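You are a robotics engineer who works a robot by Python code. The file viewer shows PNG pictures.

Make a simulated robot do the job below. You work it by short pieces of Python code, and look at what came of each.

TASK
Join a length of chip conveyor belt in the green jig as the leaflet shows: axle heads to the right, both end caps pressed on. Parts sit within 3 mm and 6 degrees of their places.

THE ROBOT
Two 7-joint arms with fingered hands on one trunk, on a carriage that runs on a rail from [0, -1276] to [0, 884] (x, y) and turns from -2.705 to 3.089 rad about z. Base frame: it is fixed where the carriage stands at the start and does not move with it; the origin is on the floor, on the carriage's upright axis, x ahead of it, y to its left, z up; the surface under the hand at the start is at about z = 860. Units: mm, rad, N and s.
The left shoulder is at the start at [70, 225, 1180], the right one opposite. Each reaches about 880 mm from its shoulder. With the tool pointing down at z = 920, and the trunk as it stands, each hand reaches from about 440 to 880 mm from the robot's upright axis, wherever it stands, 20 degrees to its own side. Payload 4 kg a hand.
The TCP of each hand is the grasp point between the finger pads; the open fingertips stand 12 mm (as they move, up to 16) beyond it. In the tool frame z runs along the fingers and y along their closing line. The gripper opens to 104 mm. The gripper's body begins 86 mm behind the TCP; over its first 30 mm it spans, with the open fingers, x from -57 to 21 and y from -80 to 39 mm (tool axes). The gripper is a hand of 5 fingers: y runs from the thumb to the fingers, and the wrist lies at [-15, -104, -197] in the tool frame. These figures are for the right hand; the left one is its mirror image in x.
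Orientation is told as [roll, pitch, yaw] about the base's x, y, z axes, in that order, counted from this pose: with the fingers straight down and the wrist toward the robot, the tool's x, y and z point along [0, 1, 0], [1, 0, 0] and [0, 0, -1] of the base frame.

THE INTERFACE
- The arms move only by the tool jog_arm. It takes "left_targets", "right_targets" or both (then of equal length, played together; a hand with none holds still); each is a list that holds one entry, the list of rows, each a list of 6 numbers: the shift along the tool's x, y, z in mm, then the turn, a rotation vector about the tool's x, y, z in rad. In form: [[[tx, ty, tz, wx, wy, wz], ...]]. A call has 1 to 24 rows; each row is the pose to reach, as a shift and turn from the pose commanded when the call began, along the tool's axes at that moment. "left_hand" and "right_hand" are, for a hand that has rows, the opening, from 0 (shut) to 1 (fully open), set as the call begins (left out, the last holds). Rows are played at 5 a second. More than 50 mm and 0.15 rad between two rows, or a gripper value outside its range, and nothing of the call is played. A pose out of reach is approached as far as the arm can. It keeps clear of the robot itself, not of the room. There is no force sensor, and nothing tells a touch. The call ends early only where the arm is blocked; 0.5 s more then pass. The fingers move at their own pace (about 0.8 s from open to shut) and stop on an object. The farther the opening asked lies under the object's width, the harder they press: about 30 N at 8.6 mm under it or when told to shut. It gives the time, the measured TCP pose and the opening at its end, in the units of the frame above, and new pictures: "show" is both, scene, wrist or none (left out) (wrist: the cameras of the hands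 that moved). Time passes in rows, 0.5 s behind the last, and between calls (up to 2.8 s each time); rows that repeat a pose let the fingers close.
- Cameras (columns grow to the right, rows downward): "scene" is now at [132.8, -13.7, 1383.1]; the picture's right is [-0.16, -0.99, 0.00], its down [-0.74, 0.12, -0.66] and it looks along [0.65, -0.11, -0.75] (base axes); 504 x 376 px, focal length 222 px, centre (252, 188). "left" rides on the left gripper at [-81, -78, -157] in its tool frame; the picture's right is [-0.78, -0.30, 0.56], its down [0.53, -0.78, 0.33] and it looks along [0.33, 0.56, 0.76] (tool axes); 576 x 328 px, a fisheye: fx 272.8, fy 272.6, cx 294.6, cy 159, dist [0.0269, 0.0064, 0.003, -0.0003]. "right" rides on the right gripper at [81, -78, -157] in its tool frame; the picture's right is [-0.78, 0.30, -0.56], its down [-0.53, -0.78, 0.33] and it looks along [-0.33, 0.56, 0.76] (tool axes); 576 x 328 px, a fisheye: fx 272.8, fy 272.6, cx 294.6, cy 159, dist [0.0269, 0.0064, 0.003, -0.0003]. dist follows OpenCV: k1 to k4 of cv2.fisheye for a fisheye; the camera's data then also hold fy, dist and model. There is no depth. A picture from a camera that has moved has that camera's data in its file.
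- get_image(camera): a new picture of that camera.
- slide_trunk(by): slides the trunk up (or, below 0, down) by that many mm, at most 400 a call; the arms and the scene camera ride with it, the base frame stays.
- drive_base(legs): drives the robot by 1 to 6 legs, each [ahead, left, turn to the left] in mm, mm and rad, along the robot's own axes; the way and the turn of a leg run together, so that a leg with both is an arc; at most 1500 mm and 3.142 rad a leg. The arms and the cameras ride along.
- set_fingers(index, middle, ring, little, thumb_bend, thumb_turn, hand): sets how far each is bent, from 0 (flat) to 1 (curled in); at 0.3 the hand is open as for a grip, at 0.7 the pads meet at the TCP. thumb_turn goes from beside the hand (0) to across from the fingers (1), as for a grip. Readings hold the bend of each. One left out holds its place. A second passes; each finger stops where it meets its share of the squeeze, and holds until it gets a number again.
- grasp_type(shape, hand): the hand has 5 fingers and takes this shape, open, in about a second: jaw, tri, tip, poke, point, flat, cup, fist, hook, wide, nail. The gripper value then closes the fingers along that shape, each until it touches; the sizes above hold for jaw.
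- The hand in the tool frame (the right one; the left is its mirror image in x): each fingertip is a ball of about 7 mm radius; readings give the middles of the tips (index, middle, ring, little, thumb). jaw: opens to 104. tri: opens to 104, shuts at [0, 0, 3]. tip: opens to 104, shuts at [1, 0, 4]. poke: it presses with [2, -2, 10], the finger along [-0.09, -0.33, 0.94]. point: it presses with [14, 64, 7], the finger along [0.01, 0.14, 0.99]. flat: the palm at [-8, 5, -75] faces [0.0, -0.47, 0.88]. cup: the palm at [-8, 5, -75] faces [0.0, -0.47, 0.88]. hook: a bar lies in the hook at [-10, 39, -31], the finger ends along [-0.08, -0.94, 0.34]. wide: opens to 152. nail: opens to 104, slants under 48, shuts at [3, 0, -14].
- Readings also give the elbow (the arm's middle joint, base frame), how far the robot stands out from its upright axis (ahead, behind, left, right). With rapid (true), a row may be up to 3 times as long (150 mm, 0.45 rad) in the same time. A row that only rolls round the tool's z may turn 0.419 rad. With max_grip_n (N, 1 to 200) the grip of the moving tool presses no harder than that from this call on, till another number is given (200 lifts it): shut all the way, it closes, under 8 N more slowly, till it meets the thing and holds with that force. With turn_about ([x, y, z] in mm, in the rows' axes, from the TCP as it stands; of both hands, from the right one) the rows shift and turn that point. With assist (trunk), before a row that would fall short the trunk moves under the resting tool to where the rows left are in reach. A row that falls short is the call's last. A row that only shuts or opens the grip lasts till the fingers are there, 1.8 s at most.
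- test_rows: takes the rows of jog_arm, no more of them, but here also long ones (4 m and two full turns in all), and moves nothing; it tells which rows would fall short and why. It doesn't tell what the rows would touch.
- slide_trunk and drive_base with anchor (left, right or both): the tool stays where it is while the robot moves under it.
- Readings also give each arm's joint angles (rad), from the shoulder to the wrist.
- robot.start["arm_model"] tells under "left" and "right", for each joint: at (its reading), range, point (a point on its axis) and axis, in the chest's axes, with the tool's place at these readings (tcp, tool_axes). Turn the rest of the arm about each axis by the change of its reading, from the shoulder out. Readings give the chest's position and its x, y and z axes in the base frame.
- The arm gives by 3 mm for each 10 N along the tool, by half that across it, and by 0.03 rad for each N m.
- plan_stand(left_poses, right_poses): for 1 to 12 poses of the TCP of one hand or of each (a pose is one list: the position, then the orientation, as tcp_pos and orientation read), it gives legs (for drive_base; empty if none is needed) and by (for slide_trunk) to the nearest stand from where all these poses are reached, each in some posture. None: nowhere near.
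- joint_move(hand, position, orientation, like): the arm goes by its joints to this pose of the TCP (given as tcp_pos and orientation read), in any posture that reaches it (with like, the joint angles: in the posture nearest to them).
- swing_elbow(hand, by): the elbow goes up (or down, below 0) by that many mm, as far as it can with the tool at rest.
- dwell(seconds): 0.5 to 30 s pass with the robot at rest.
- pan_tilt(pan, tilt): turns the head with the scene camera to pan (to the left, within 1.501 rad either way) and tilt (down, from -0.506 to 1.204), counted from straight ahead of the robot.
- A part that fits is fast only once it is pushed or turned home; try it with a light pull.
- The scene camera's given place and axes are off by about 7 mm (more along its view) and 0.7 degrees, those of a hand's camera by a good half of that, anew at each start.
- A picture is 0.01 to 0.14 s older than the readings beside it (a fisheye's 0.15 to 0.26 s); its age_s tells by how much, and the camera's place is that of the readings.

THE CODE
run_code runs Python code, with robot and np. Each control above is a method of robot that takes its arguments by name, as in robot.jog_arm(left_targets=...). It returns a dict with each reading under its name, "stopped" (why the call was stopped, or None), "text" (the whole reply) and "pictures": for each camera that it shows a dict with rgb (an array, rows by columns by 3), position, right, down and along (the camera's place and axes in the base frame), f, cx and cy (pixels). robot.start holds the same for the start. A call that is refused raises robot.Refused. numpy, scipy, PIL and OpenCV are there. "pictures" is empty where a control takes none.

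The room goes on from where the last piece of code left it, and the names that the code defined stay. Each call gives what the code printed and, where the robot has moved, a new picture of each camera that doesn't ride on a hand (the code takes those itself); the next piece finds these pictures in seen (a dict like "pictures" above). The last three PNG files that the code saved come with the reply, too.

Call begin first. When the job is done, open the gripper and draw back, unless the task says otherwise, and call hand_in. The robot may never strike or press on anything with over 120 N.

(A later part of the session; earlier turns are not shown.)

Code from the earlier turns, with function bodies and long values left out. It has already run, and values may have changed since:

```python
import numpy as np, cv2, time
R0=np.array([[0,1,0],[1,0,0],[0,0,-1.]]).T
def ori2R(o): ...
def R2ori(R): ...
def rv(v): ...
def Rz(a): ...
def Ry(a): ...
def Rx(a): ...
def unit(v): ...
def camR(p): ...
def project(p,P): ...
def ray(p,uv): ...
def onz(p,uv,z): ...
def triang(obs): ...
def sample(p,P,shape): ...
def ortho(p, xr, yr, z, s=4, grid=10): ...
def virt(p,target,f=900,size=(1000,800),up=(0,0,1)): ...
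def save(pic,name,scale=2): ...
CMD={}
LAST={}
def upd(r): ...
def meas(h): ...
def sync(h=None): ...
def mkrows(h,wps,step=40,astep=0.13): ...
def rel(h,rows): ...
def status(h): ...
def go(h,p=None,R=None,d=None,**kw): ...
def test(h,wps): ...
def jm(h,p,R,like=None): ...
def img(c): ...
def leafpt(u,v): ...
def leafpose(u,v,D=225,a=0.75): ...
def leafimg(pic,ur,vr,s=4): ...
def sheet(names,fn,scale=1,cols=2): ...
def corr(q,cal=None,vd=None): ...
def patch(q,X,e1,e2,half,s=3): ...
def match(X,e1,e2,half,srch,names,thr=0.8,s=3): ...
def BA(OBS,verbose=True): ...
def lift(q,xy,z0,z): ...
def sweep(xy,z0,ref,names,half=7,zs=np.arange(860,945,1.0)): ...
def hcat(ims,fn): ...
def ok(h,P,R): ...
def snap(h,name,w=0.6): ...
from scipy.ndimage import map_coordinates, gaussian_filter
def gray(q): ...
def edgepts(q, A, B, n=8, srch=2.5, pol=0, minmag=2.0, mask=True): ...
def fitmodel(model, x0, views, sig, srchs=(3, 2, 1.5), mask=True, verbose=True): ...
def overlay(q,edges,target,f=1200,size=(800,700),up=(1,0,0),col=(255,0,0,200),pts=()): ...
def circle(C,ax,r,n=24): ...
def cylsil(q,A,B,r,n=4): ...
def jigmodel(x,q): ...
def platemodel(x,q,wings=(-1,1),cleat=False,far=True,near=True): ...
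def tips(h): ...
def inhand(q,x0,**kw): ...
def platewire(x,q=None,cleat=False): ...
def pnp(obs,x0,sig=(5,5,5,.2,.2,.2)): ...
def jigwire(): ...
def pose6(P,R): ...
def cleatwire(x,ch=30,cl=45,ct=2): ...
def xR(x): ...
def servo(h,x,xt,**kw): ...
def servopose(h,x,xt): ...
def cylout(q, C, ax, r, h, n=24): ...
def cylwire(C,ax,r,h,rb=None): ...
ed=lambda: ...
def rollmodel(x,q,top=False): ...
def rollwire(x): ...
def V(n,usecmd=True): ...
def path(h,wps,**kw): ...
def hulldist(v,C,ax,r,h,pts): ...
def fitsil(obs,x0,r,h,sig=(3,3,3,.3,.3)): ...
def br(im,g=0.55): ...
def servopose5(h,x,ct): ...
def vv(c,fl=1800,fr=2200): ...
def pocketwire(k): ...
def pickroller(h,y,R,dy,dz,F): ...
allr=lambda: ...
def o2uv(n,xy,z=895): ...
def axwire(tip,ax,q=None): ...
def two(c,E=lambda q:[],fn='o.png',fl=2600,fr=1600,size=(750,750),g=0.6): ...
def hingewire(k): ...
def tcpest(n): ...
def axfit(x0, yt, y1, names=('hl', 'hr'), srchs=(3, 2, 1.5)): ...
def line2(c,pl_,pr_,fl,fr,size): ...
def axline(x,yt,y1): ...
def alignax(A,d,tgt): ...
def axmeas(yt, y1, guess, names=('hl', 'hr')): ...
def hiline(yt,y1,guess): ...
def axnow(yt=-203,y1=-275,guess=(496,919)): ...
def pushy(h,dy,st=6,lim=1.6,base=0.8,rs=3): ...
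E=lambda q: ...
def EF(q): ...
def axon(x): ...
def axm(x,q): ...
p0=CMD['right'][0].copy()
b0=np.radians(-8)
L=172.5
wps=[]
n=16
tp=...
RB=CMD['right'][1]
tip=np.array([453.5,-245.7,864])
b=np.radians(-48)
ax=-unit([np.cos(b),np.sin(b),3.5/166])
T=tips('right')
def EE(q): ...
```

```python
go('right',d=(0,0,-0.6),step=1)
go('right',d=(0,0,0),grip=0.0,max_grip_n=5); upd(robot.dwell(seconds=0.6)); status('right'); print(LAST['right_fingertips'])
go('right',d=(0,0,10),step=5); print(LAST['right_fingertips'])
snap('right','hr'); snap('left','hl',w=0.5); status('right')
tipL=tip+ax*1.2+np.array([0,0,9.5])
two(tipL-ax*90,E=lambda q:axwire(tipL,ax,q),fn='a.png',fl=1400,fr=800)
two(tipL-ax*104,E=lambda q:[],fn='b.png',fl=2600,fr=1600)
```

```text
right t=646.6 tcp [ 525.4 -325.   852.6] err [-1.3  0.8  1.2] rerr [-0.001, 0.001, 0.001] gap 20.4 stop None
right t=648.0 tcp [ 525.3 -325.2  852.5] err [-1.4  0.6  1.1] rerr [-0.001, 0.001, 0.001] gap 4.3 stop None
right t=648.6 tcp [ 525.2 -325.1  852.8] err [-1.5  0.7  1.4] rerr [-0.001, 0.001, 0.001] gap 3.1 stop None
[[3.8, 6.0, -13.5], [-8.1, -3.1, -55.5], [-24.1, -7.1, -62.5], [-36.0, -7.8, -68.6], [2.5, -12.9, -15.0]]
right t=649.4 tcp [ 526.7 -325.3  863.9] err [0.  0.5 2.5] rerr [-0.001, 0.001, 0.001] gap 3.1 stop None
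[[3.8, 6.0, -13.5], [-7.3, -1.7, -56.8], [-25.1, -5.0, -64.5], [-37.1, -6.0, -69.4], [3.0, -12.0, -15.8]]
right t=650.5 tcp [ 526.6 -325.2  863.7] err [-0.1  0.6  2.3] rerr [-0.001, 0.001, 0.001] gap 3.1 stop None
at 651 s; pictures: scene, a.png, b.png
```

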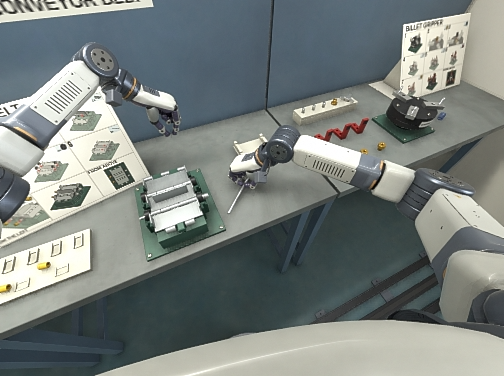

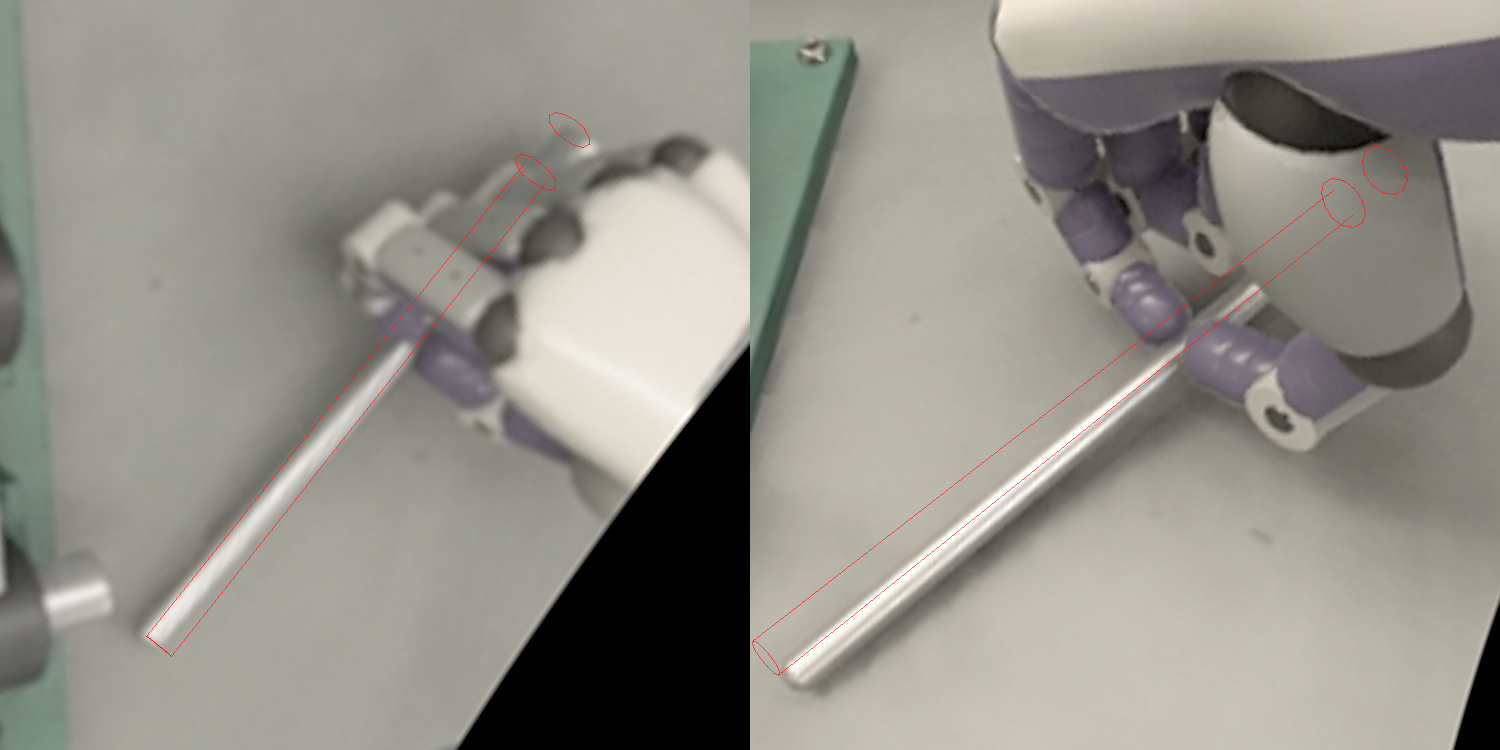

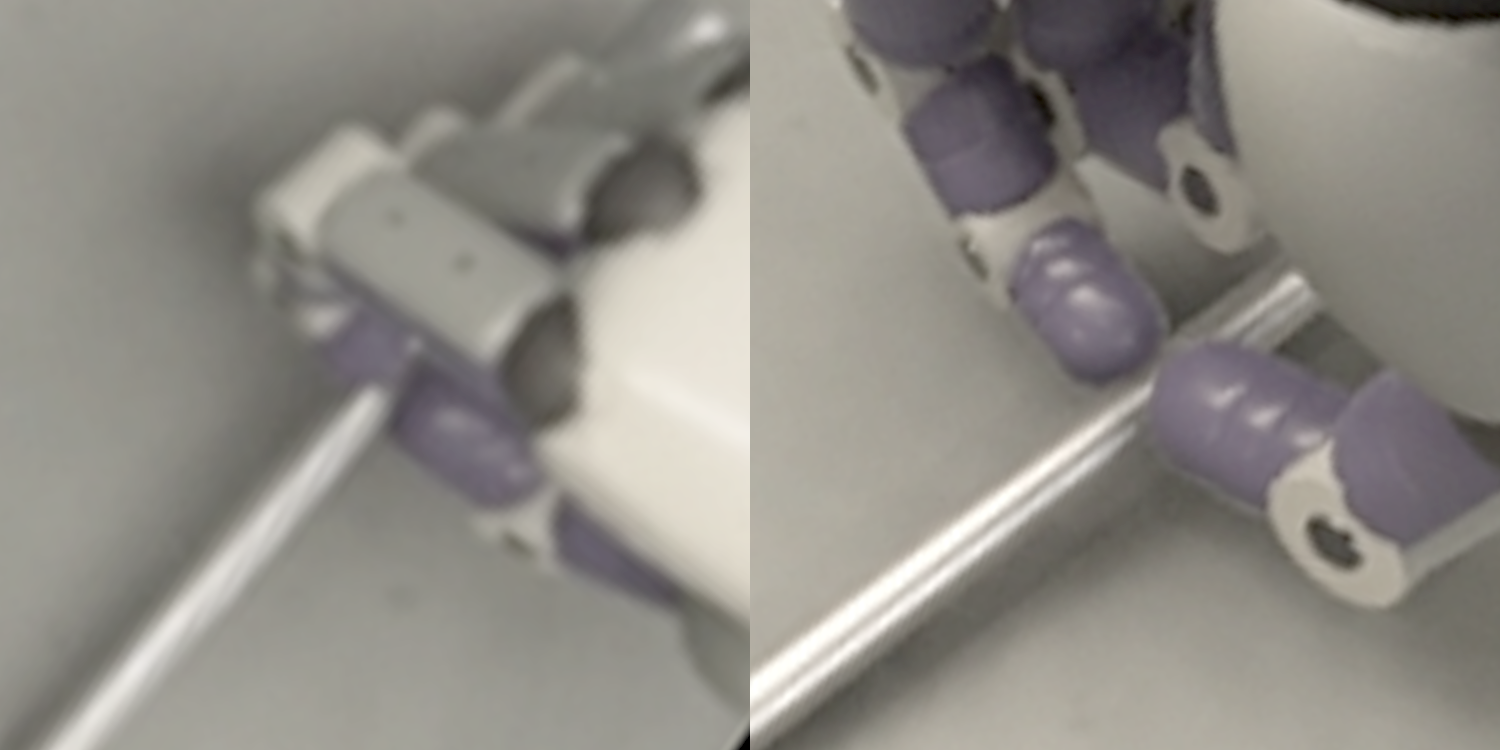

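```python
def axpts(name,tip0,ax0,s0=5,s1=85,n=12,w=9):
    # brightest line of the shaft near a guessed line, returned as a plane normal through the camera
    q=V(name); G=gray(q); rays=[]
    for s in np.linspace(s0,s1,n):
        X=tip0-ax0*s; v=unit(X-q['position']); nn=unit(np.cross(v,ax0))
        ts=np.arange(-w,w+.01,0.25); uv=project(q,X+np.outer(ts,nn))
        pr=map_coordinates(G,[uv[:,1],uv[:,0]],order=1)
        k=pr>pr.max()-0.35*(pr.max()-np.median(pr)); t=(ts[k]*pr[k]).sum()/pr[k].sum()
        rays.append(unit(X+t*nn-q['position']))
    u,s_,vt=np.linalg.svd(np.array(rays)); return vt[2],q['position'],s_[2]
def axline(tip0,ax0,**kw):
    n1,c1,r1=axpts('hl',tip0,ax0,**kw); n2,c2,r2=axpts('hr',tip0,ax0,**kw)
    d=unit(np.cross(n1,n2)); d*=np.sign(d@ax0)
    X=np.linalg.solve(np.array([n1,n2,d]),np.array([n1@c1,n2@c2,d@tip0]))
    return X,d,(round(r1,4),round(r2,4),round(np.degrees(np.arccos(abs(n1@n2)))))
t0=tip+ax*1.2; a0=unit(ax+np.array([0,0,-0.08]))
print(axline(t0,a0))
go('right',d=(0,0,10),step=5); print(LAST['right_fingertips'])
snap('right','hr'); snap('left','hl',w=0.5); status('right')
t1=t0+np.array([0,0,4]); a1=unit(ax+np.array([0,0,-0.14]))
X,d,r=axline(t1,a1,w=12); print(X,d,r)
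two(X-d*90,E=lambda q:axwire(X,d,q),fn='a.png',fl=1400,fr=800)
two(X-d*104,E=lambda q:[],fn='b.png',fl=2600,fr=1600)
```

```text
(array([ 451.3 , -245.76,  866.34]), array([-0.65,  0.75, -0.08]), (np.float64(0.0015), np.float64(0.0043), 63))
right t=651.4 tcp [ 525.4 -325.1  873.9] err [-1.3  0.7  2.5] rerr [-0.001, 0.001, 0.001] gap 2.4 stop None
[[3.8, 6.0, -13.5], [-7.3, -1.7, -56.8], [-25.1, -5.0, -64.5], [-37.1, -6.0, -69.4], [2.5, -11.9, -14.5]]
right t=652.5 tcp [ 525.5 -325.2  873.9] err [-1.2  0.6  2.5] rerr [-0.001, 0.001, 0.001] gap 2.4 stop None
[ 449.62 -248.15  866.02] [-0.67  0.72 -0.18] (np.float64(0.0016), np.float64(0.0029), 62)
at 653 s; pictures: scene, a.png, b.png
```

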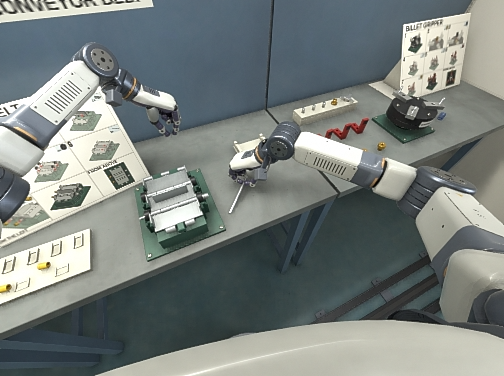

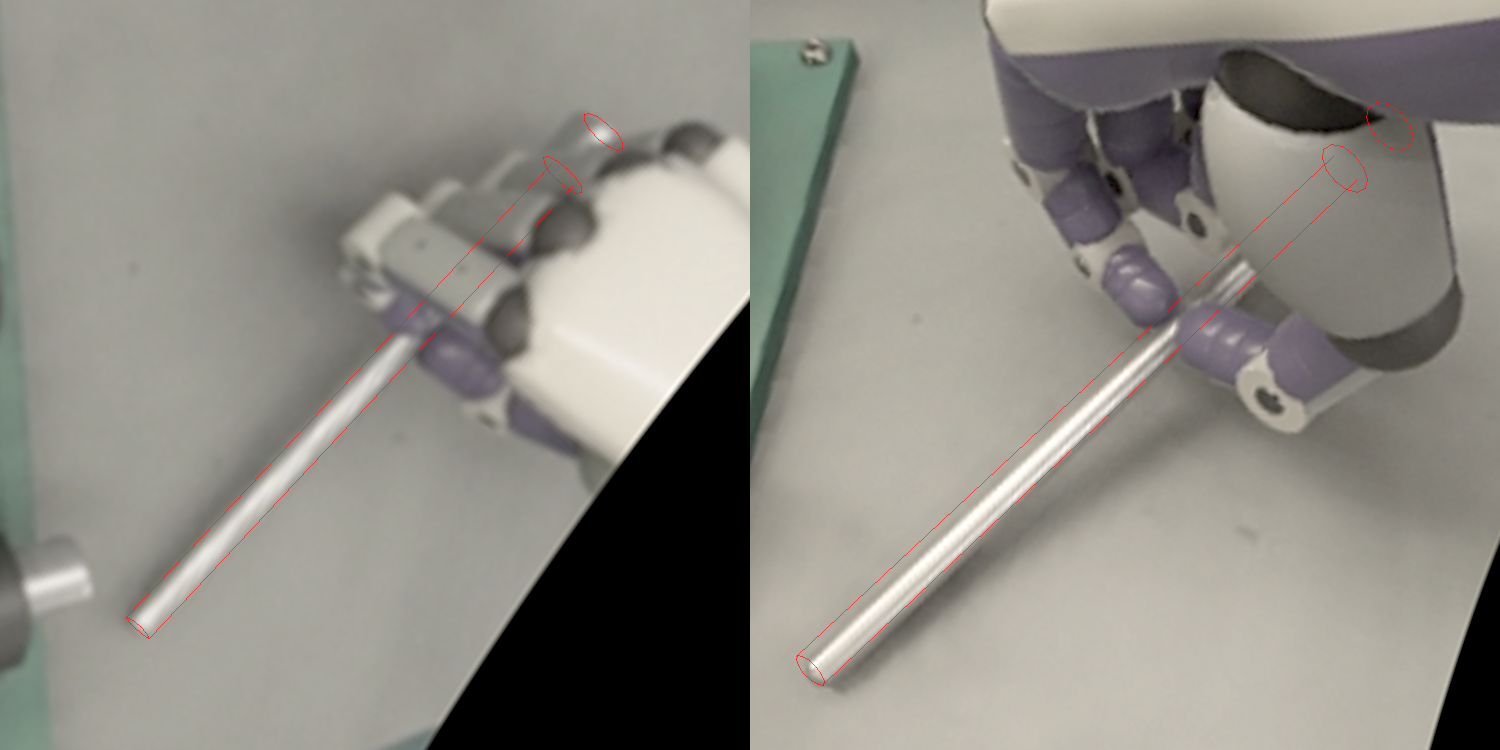

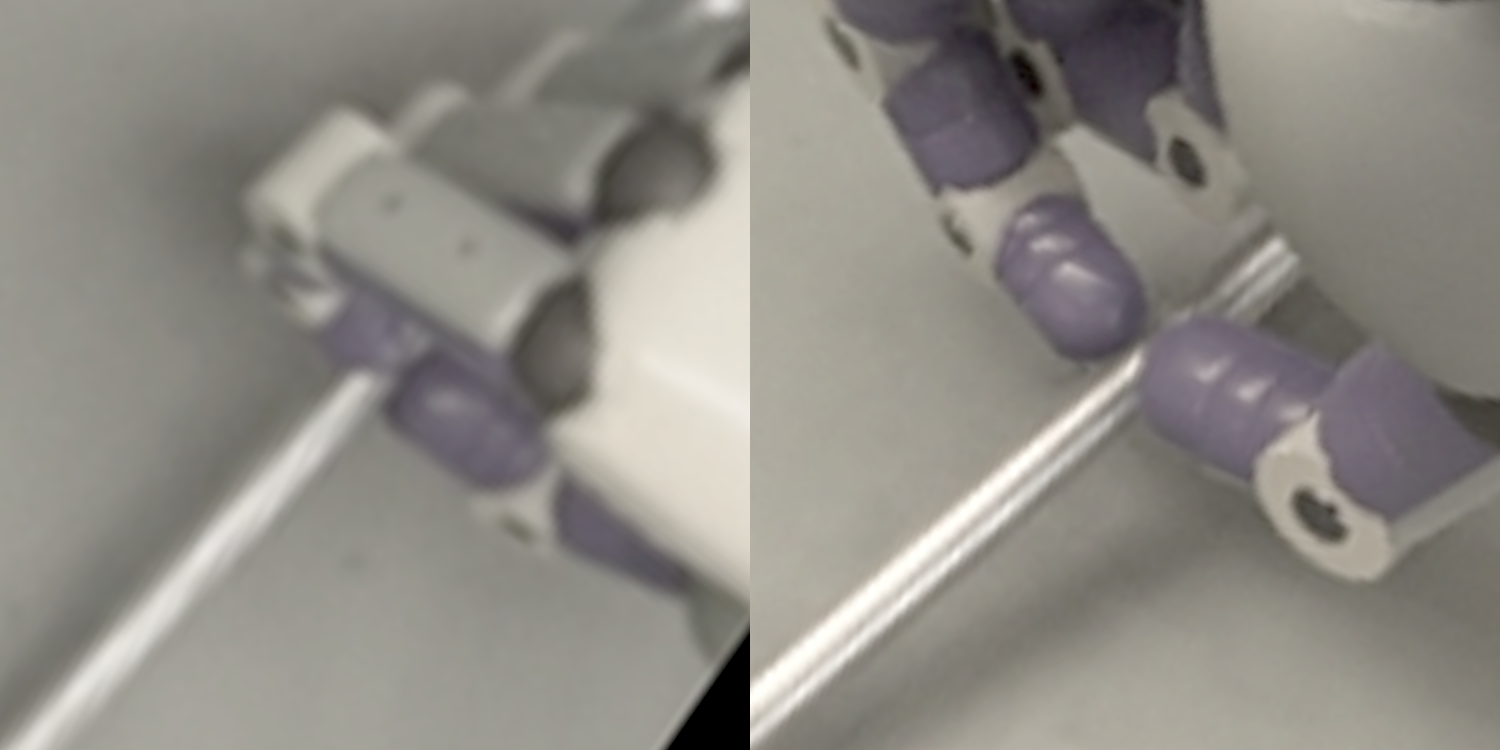

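```python
go('right',d=(0,0,-19.3),step=5)
go('right',d=(0,0,0),grip=0.18); upd(robot.dwell(seconds=1.0)); status('right')
go('right',d=(0,0,8),step=4)
snap('right','hr'); snap('left','hl',w=0.5)
X,d,r=axline(np.array([450.5,-247,864.5]),unit([-0.67,0.74,-0.02])); print(X,d,r)
two(X-d*90,E=lambda q:axwire(X,d,q),fn='a.png',fl=1400,fr=800)
two(X-d*10,E=lambda q:axwire(X,d,q),fn='b.png',fl=3600,fr=2400)
```

```text
right t=653.7 tcp [ 526.7 -325.2  855.7] err [0.  0.6 3.6] rerr [0.0, 0.0, 0.001] gap 2.5 stop None
right t=655.1 tcp [ 525.5 -326.1  853.9] err [-1.2 -0.3  1.8] rerr [-0.001, 0.001, 0.001] gap 19.6 stop None
right t=656.1 tcp [ 525.5 -326.3  854. ] err [-1.2 -0.5  1.9] rerr [-0.001, 0.001, 0.001] gap 19.5 stop None
right t=656.8 tcp [ 525.  -325.   861.9] err [-1.7  0.8  1.8] rerr [-0.001, 0.001, 0.001] gap 19.7 stop None
[ 447.95 -249.24  865.79] [-0.67  0.75 -0.02] (np.float64(0.0015), np.float64(0.0034), 62)
at 658 s; pictures: scene, a.png, b.png
```

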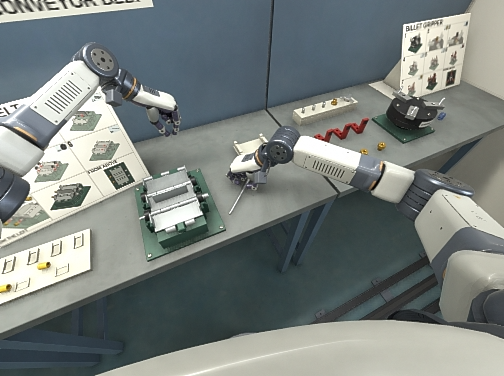

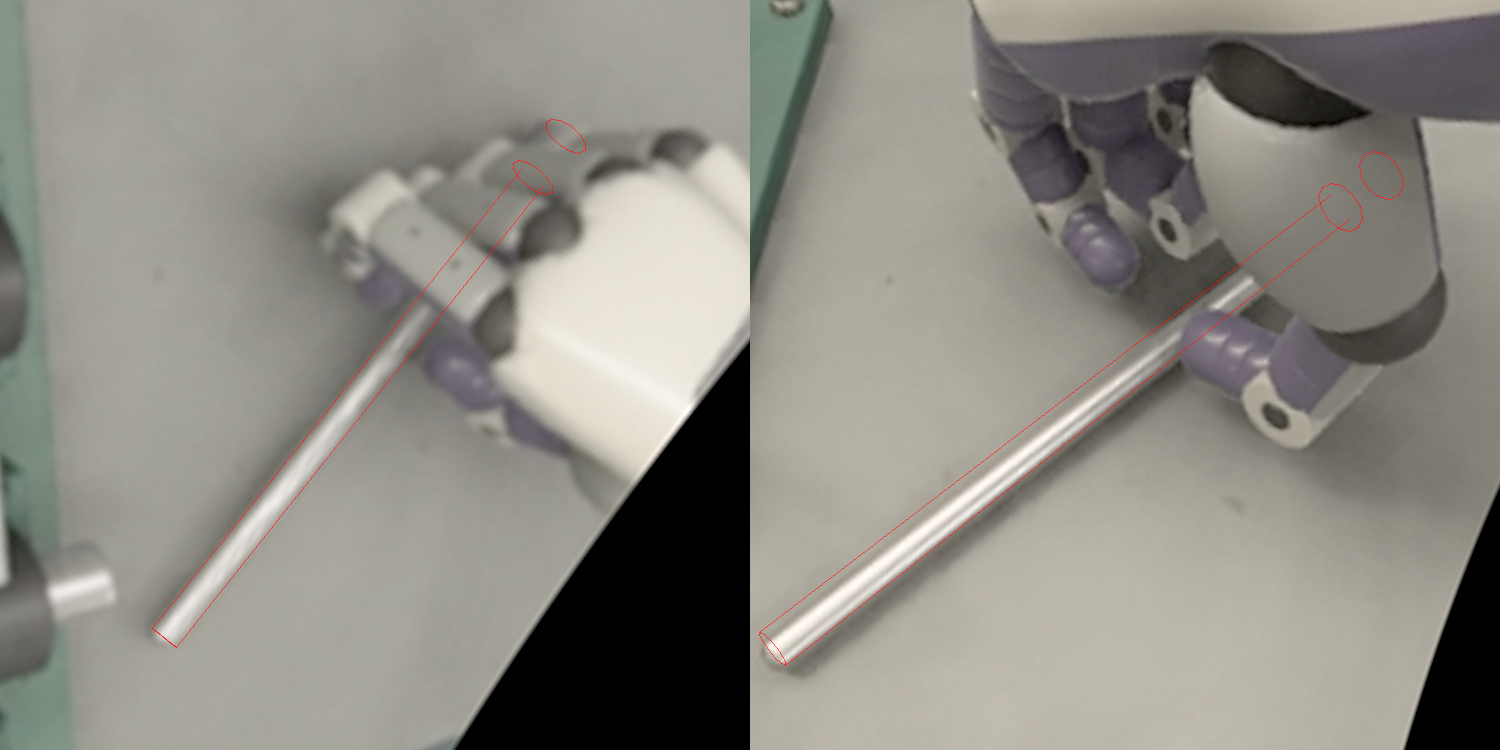

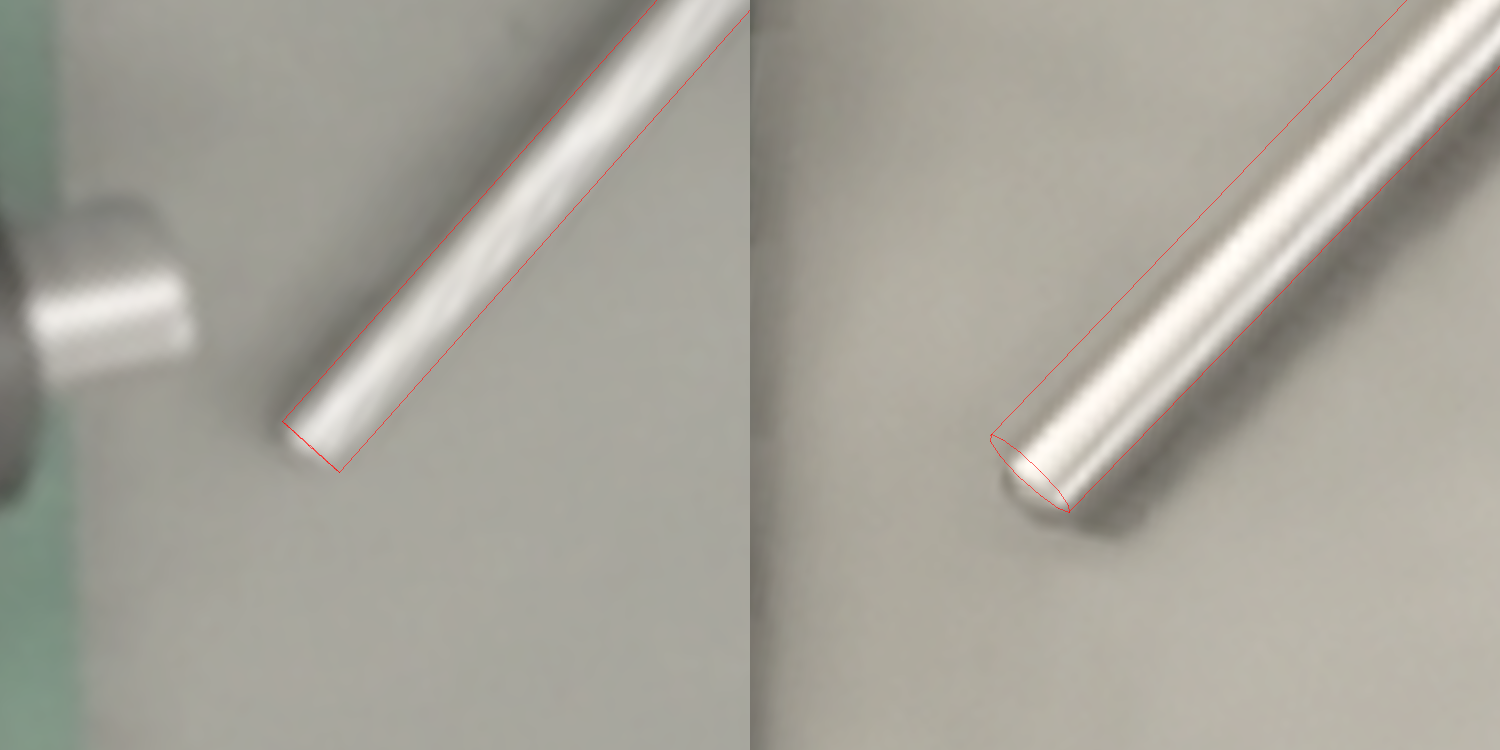

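```python
go('right',d=(0,0,40),step=15)
upd(robot.grasp_type(shape='tip',hand='right'))
go('right',(600,-440,930),R0,grip=0.24,step=25)
snap('right','hr'); snap('left','hl',w=0.5)
hcat([br(ortho(V('hr'),(600,730),(-500,-350),886.5,s=5,grid=10)),br(ortho(V('hl'),(600,730),(-500,-350),886.5,s=5,grid=10))],'a.png')
tip=np.array([447.1,-248.3,864.5]); ax=unit([-0.668,0.744,-0.021])
two(tip-ax*165,E=lambda q:axwire(tip,ax,q),fn='b.png',fl=3000,fr=1800)
```

```text
right t=658.9 tcp [ 526.3 -326.6  902.8] err [-0.4 -0.8  2.7] rerr [0.002, 0.001, 0.001] gap 19.7 stop None
right t=661.6 tcp [ 598.1 -439.6  931.2] err [-1.9  0.4  1.2] rerr [0.007, 0.003, -0.001] gap 27.8 stop None
at 663 s; pictures: scene, a.png, b.png
```

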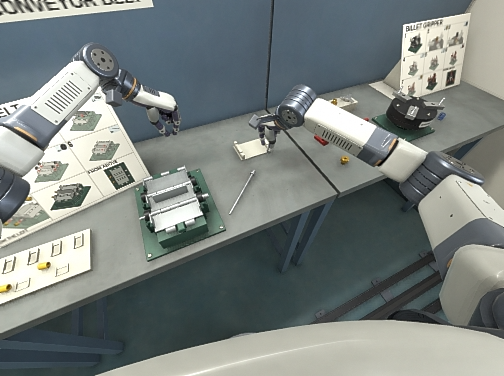

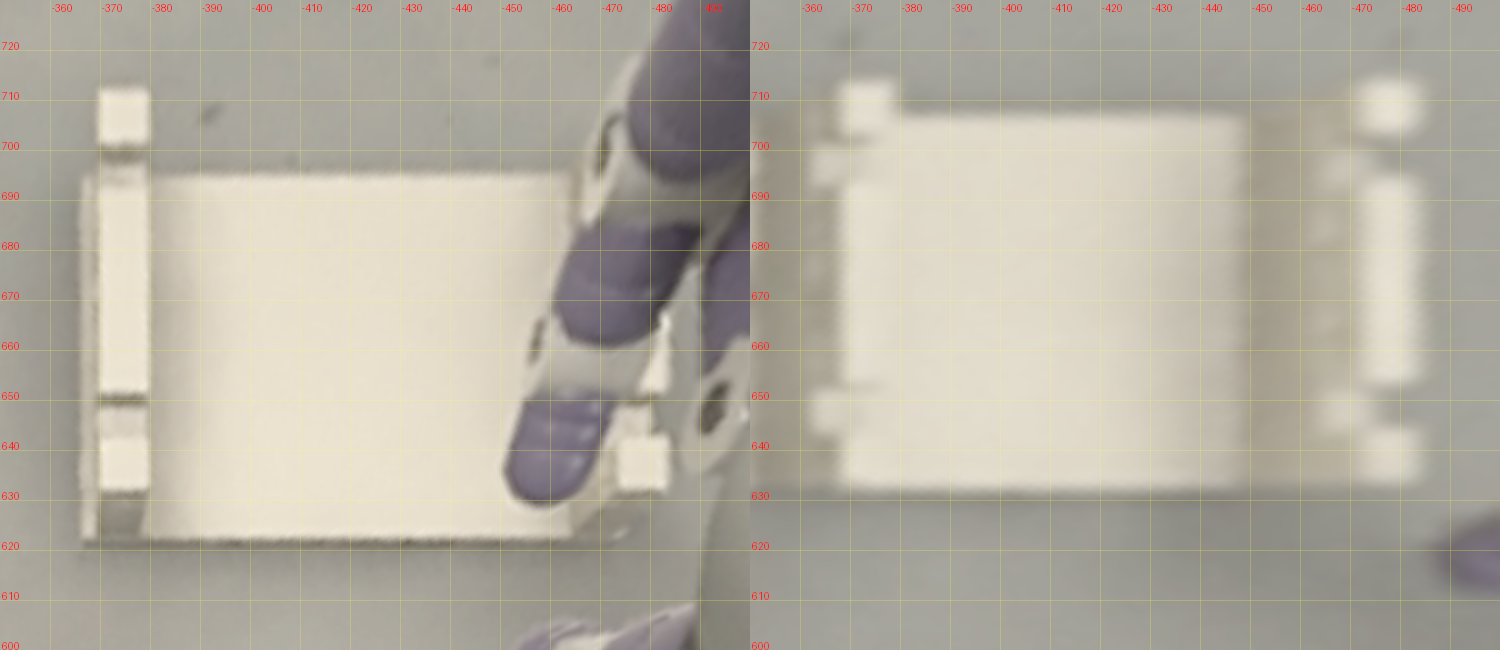

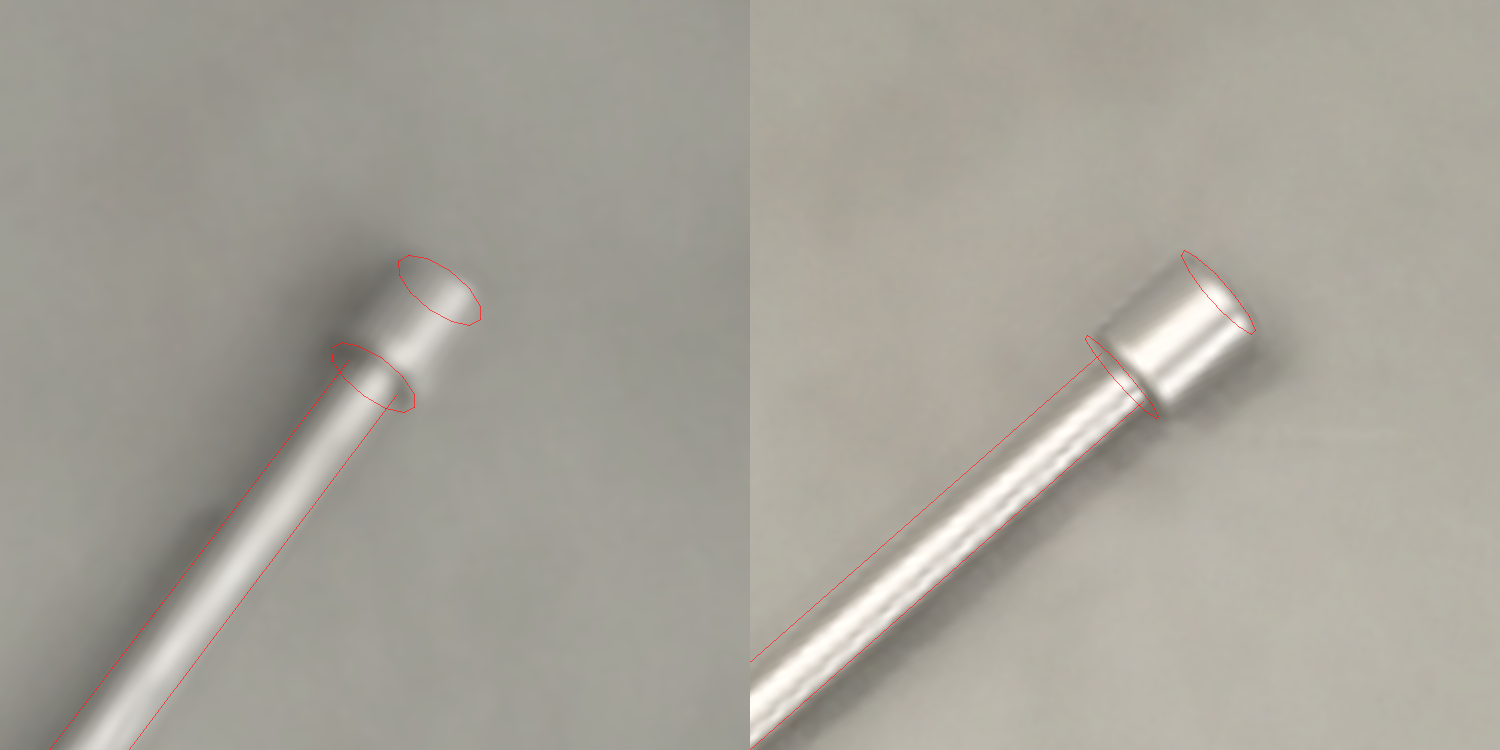

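```python
RB=Rz(np.radians(42))@R0
path('right',[((564.0,-377.2,915),RB)],step=20)
go('right',(564.0,-377.2,878),step=8)
go('right',(564.0,-377.2,869.6),step=3)
print(np.round(tips('right')[[0,4]],1))
go('right',d=(0,0,0),grip=0.0,max_grip_n=3.5); upd(robot.dwell(seconds=0.6)); status('right')
print(np.round(tips('right')[[0,4]],1))
snap('right','hr',w=0.5); save(V('hr'),'a.png',2)
if LAST['right_finger_gap']>12:
    RC=Rz(np.radians(48.7))@R0
    path('right',[((575,-381,875),Rz(np.radians(44))@R0),((598,-381,880),RC),((646,-422,880),RC),((646,-422,877),RC)],step=9)
    print(np.round(tips('right')[[0,4]],1))
    snap('right','hr',w=0.5); snap('left','hl',w=0.5); save(V('hr'),'b.png',2)
    two((640,-415,875),E=lambda q:[],fn='c.png',fl=2400,fr=1400)
```

```text
right t=664.3 tcp [ 563.3 -376.2  916.5] err [-0.7  1.   1.5] rerr [0.002, 0.003, -0.004] gap 24.7 stop None
right t=665.7 tcp [ 562.3 -375.6  879.2] err [-1.7  1.6  1.2] rerr [0.0, 0.001, -0.004] gap 24.7 stop None
right t=666.6 tcp [ 562.6 -376.6  871.6] err [-1.4  0.6  2. ] rerr [0.003, -0.002, -0.003] gap 24.7 stop None
[[ 576.4 -364.2  867.7]
 [ 548.  -390.3  868.8]]
right t=667.3 tcp [ 563.4 -375.8  873.3] err [-0.6  1.4  3.7] rerr [0.003, -0.002, -0.005] gap 8.1 stop None
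right t=667.9 tcp [ 562.9 -376.2  872.8] err [-1.1  1.   3.2] rerr [0.002, -0.001, -0.005] gap 9.2 stop None
[[ 569.8 -367.8  869.8]
 [ 552.9 -384.8  869.2]]
at 668 s; pictures: scene, a.png
```

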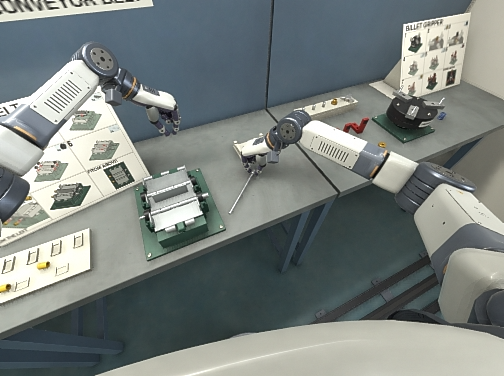

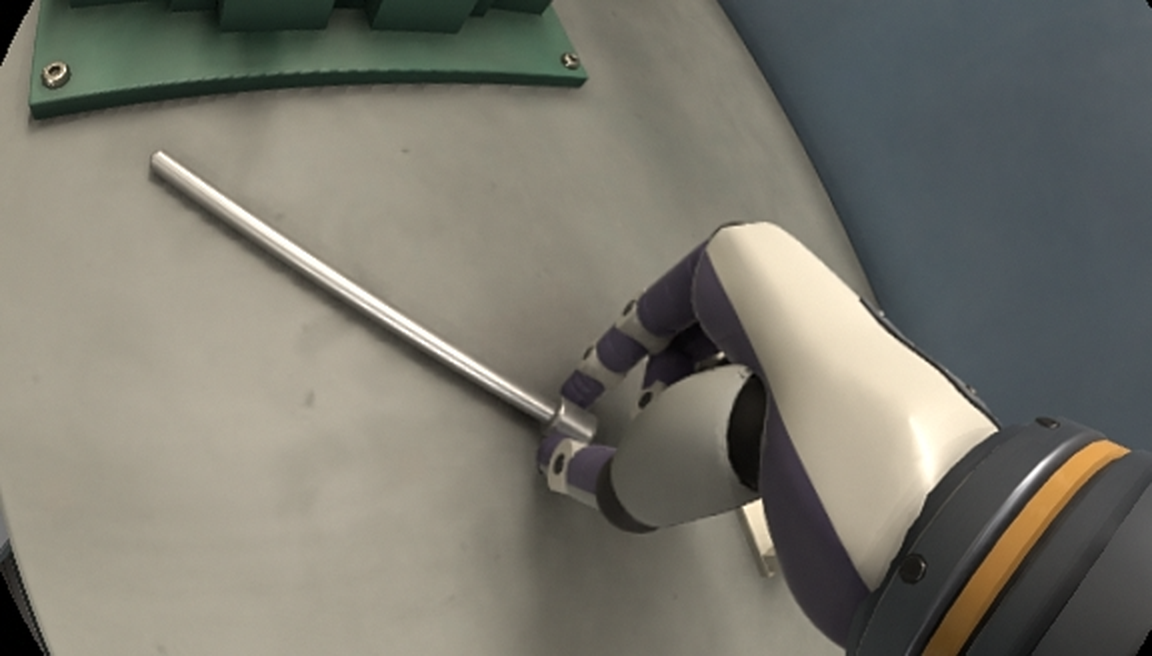

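```python
go('right',(575,-381,876),Rz(np.radians(44))@R0,step=6)
print(np.round(tips('right')[[0,4]],1), np.linalg.norm(tips('right')[0]-tips('right')[4]))
snap('right','hr',w=0.5); snap('left','hl',w=0.5); save(V('hr'),'b.png',2)
X,d,r=axline(np.array([457,-255,864.5]),unit([-0.69,0.72,-0.06]),s0=15,s1=140); print(X,d,r,X-d*172)
two((575,-381,873),E=lambda q:[],fn='c.png',fl=2400,fr=1400)
```

```text
right t=669.4 tcp [ 573.4 -380.3  876.2] err [-1.6  0.7  0.2] rerr [0.001, 0.001, -0.005] gap 8.8 stop None
[[ 581.2 -371.1  872.8]
 [ 563.7 -389.3  872.6]] 25.224789394561906
[ 452.14 -259.69  866.23] [-0.7   0.71 -0.04] (np.float64(0.0013), np.float64(0.0031), 62) [ 572.8  -382.07  873.22]
at 670 s; pictures: scene, b.png, c.png
```

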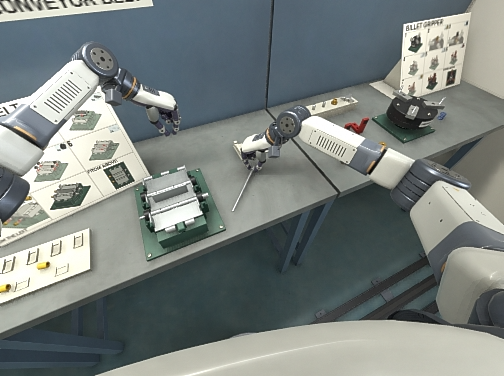

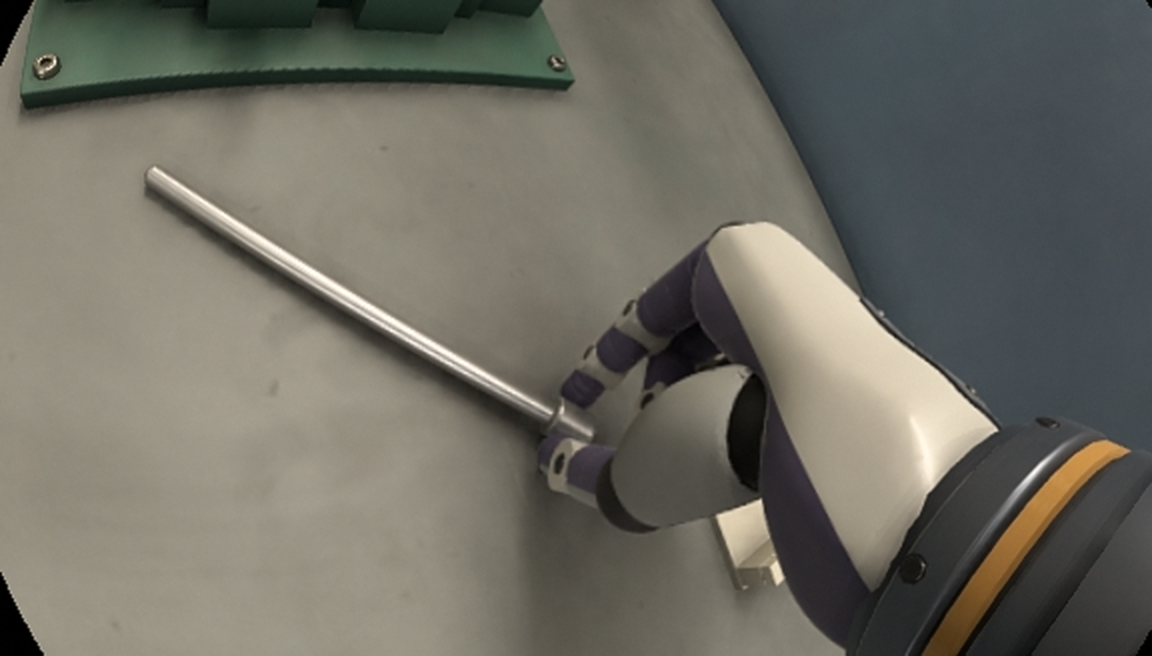

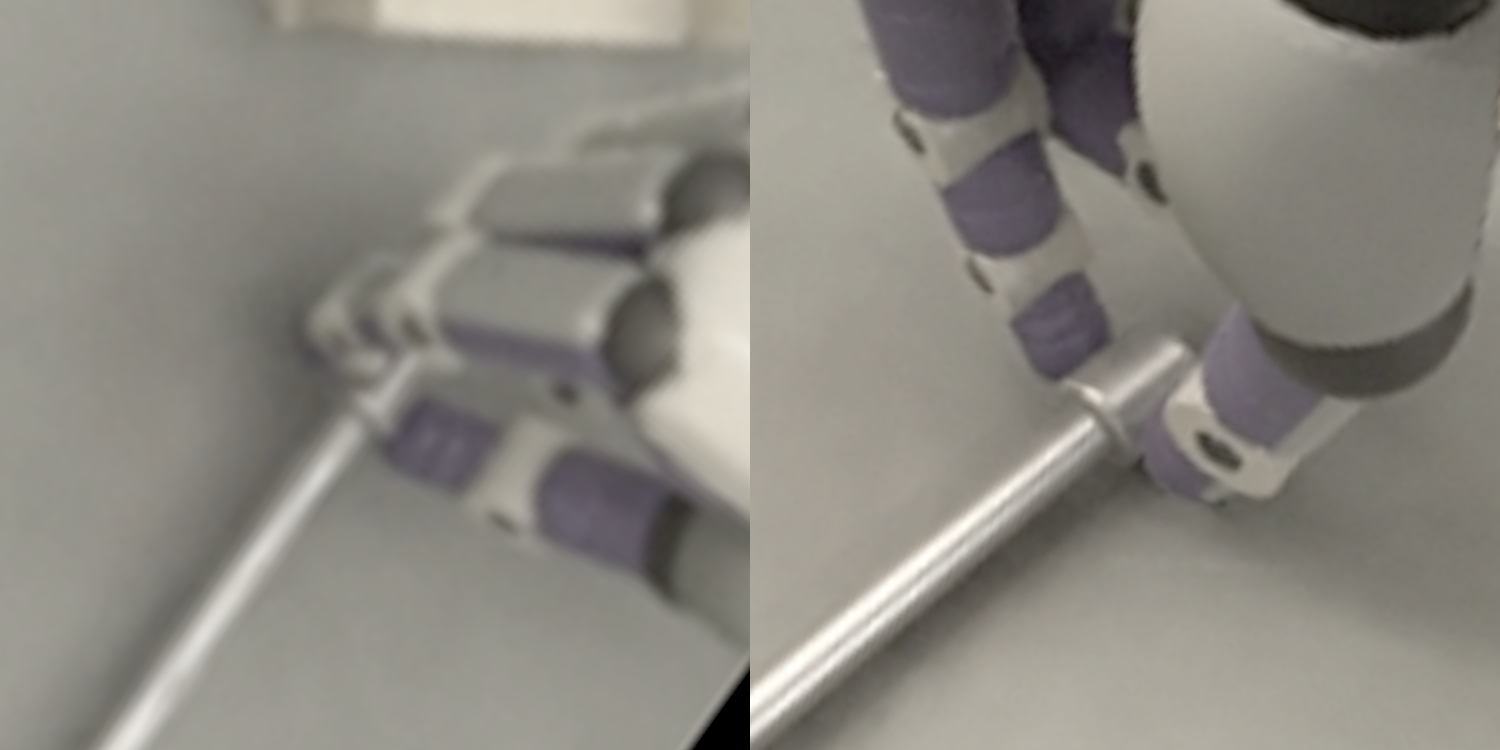

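```python
RC=Rz(np.radians(49.5))@R0
path('right',[((598,-384,882),RC),((646,-423,882),RC),((646,-423,878.5),RC)],step=9)
print(np.round(tips('right')[[0,4]],1), np.linalg.norm(tips('right')[0]-tips('right')[4]))
snap('right','hr',w=0.5); snap('left','hl',w=0.5); save(V('hr'),'b.png',2)
X,d,r=axline(np.array([515,-310,864.5]),unit([-0.76,0.65,-0.06]),s0=15,s1=130); print(X,d,r,X-d*172)
two((640,-417,875),E=lambda q:[],fn='c.png',fl=2400,fr=1400)
```

```text
right t=673.0 tcp [ 644.8 -423.1  878.9] err [-1.2 -0.1  0.4] rerr [0.003, 0.002, -0.002] gap 8.8 stop None
[[ 651.6 -413.1  875.5]
 [ 635.2 -432.7  876.6]] 25.525477468599895
[ 513.45 -311.72  865.39] [-0.76  0.65 -0.06] (np.float64(0.0009), np.float64(0.0048), 62) [ 643.4  -423.96  875.39]
at 674 s; pictures: scene, b.png, c.png
```

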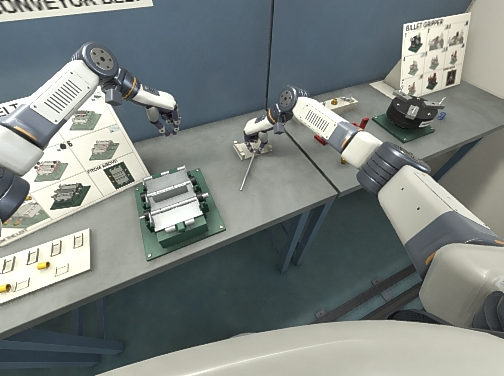

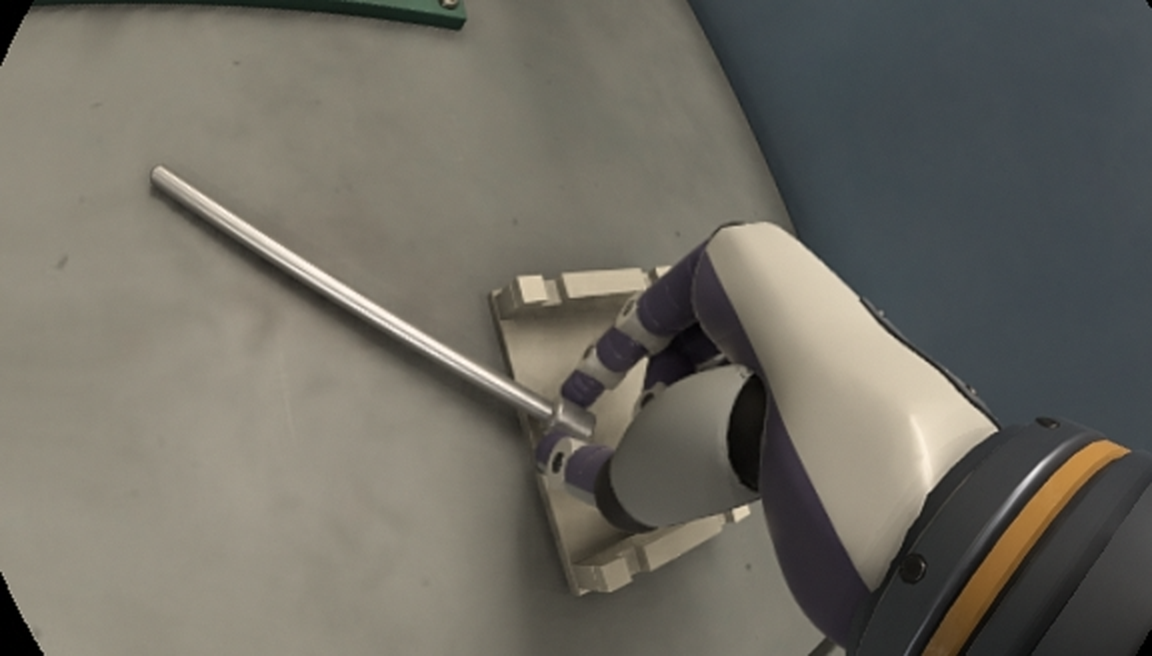

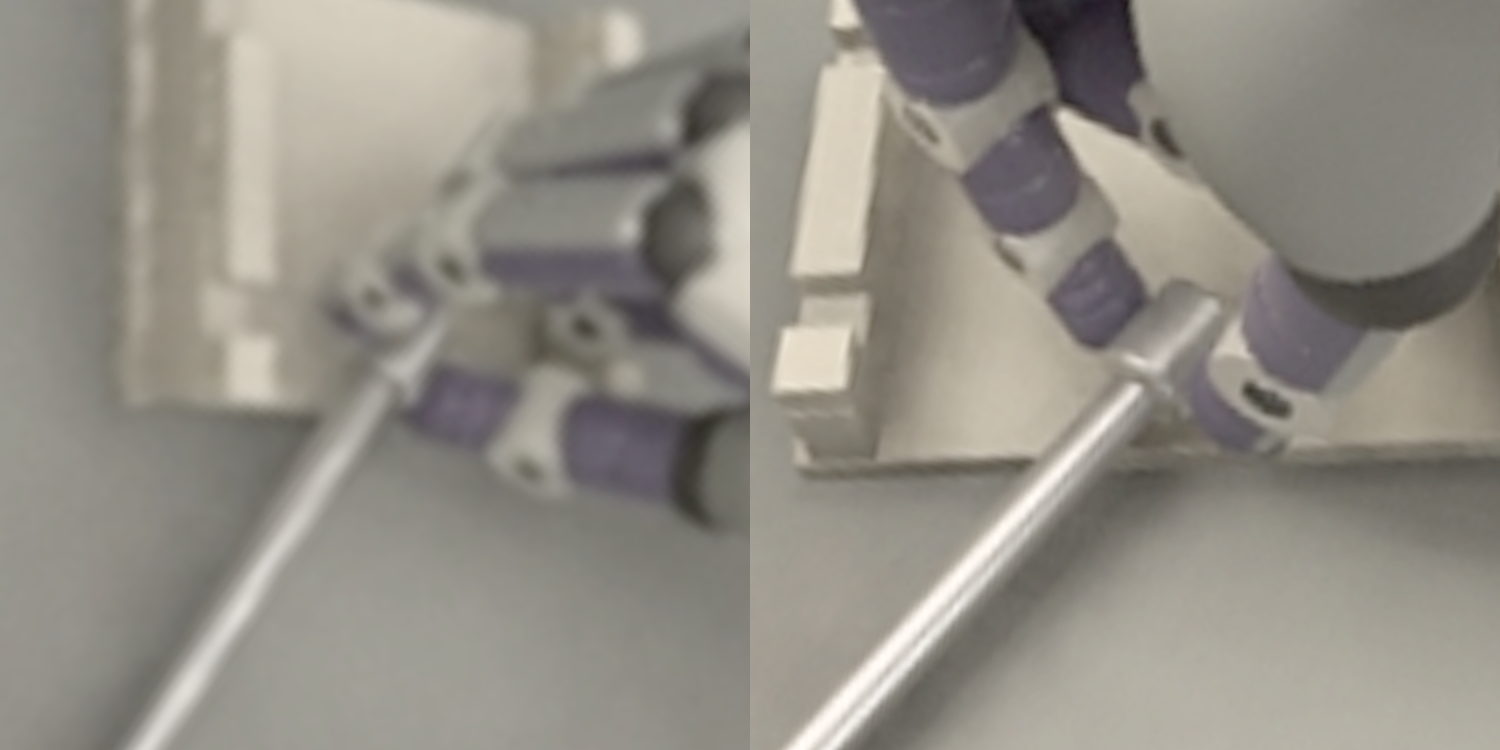

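```python
go('right',d=(7,-6,0),step=5)
for z in (876.5,875,874):
    go('right',(653,-429,z),step=2)
    if meas('right')[0][2]-z>3.2: break
go('right',d=(0,0,0),grip=0.2); upd(robot.dwell(seconds=1.2)); status('right')
go('right',d=(0,0,32),step=8)
upd(robot.grasp_type(shape='tri',hand='right'))
go('right',(600,-380,908),RC,grip=0.22,step=20)
snap('right','hr'); snap('left','hl',w=0.5); print(LAST['right_fingertips'])
X,d,r=axline(np.array([520.5,-317.5,864.5]),unit([-0.76,0.65,-0.045]),s0=5,s1=95); print(X,d,r,X-d*172)
two(X-d*90,E=lambda q:axwire(X,d,q),fn='a.png',fl=1700,fr=850)
two(X-d*10,E=lambda q:axwire(X,d,q),fn='b.png',fl=3600,fr=2400)
```

```text
right t=674.8 tcp [ 650.8 -428.6  879.7] err [-2.2  0.4  1.2] rerr [0.003, 0.002, -0.004] gap 8.8 stop None
right t=675.2 tcp [ 651.7 -428.7  878.7] err [-1.3  0.3  2.2] rerr [0.003, 0.002, -0.002] gap 8.9 stop None
right t=675.6 tcp [ 651.7 -428.6  878.5] err [-1.3  0.4  3.5] rerr [0.003, 0.002, -0.002] gap 8.9 stop None
right t=677.0 tcp [ 651.6 -429.   878.2] err [-1.4  0.   3.2] rerr [0.003, 0.002, -0.004] gap 22.8 stop None
right t=678.2 tcp [ 651.6 -428.3  878.3] err [-1.4  0.7  3.3] rerr [0.003, 0.002, -0.004] gap 20.1 stop None
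right t=679.3 tcp [ 651.8 -428.1  908.8] err [-1.2  0.9  1.8] rerr [0.003, 0.002, -0.002] gap 20.1 stop None
right t=681.7 tcp [ 597.3 -380.2  908.6] err [-2.7 -0.2  0.6] rerr [0.001, 0.003, -0.004] gap 25.3 stop None
[[8.0, 17.8, 4.1], [-9.3, 19.0, 4.5], [-24.6, -6.8, -55.9], [-36.2, -8.3, -62.4], [0.0, -19.6, 2.1]]
[ 523.17 -314.4   865.25] [-0.75  0.66 -0.06] (np.float64(0.0011), np.float64(0.0039), 58) [ 652.18 -427.75  874.89]
at 683 s; pictures: scene, a.png, b.png
```

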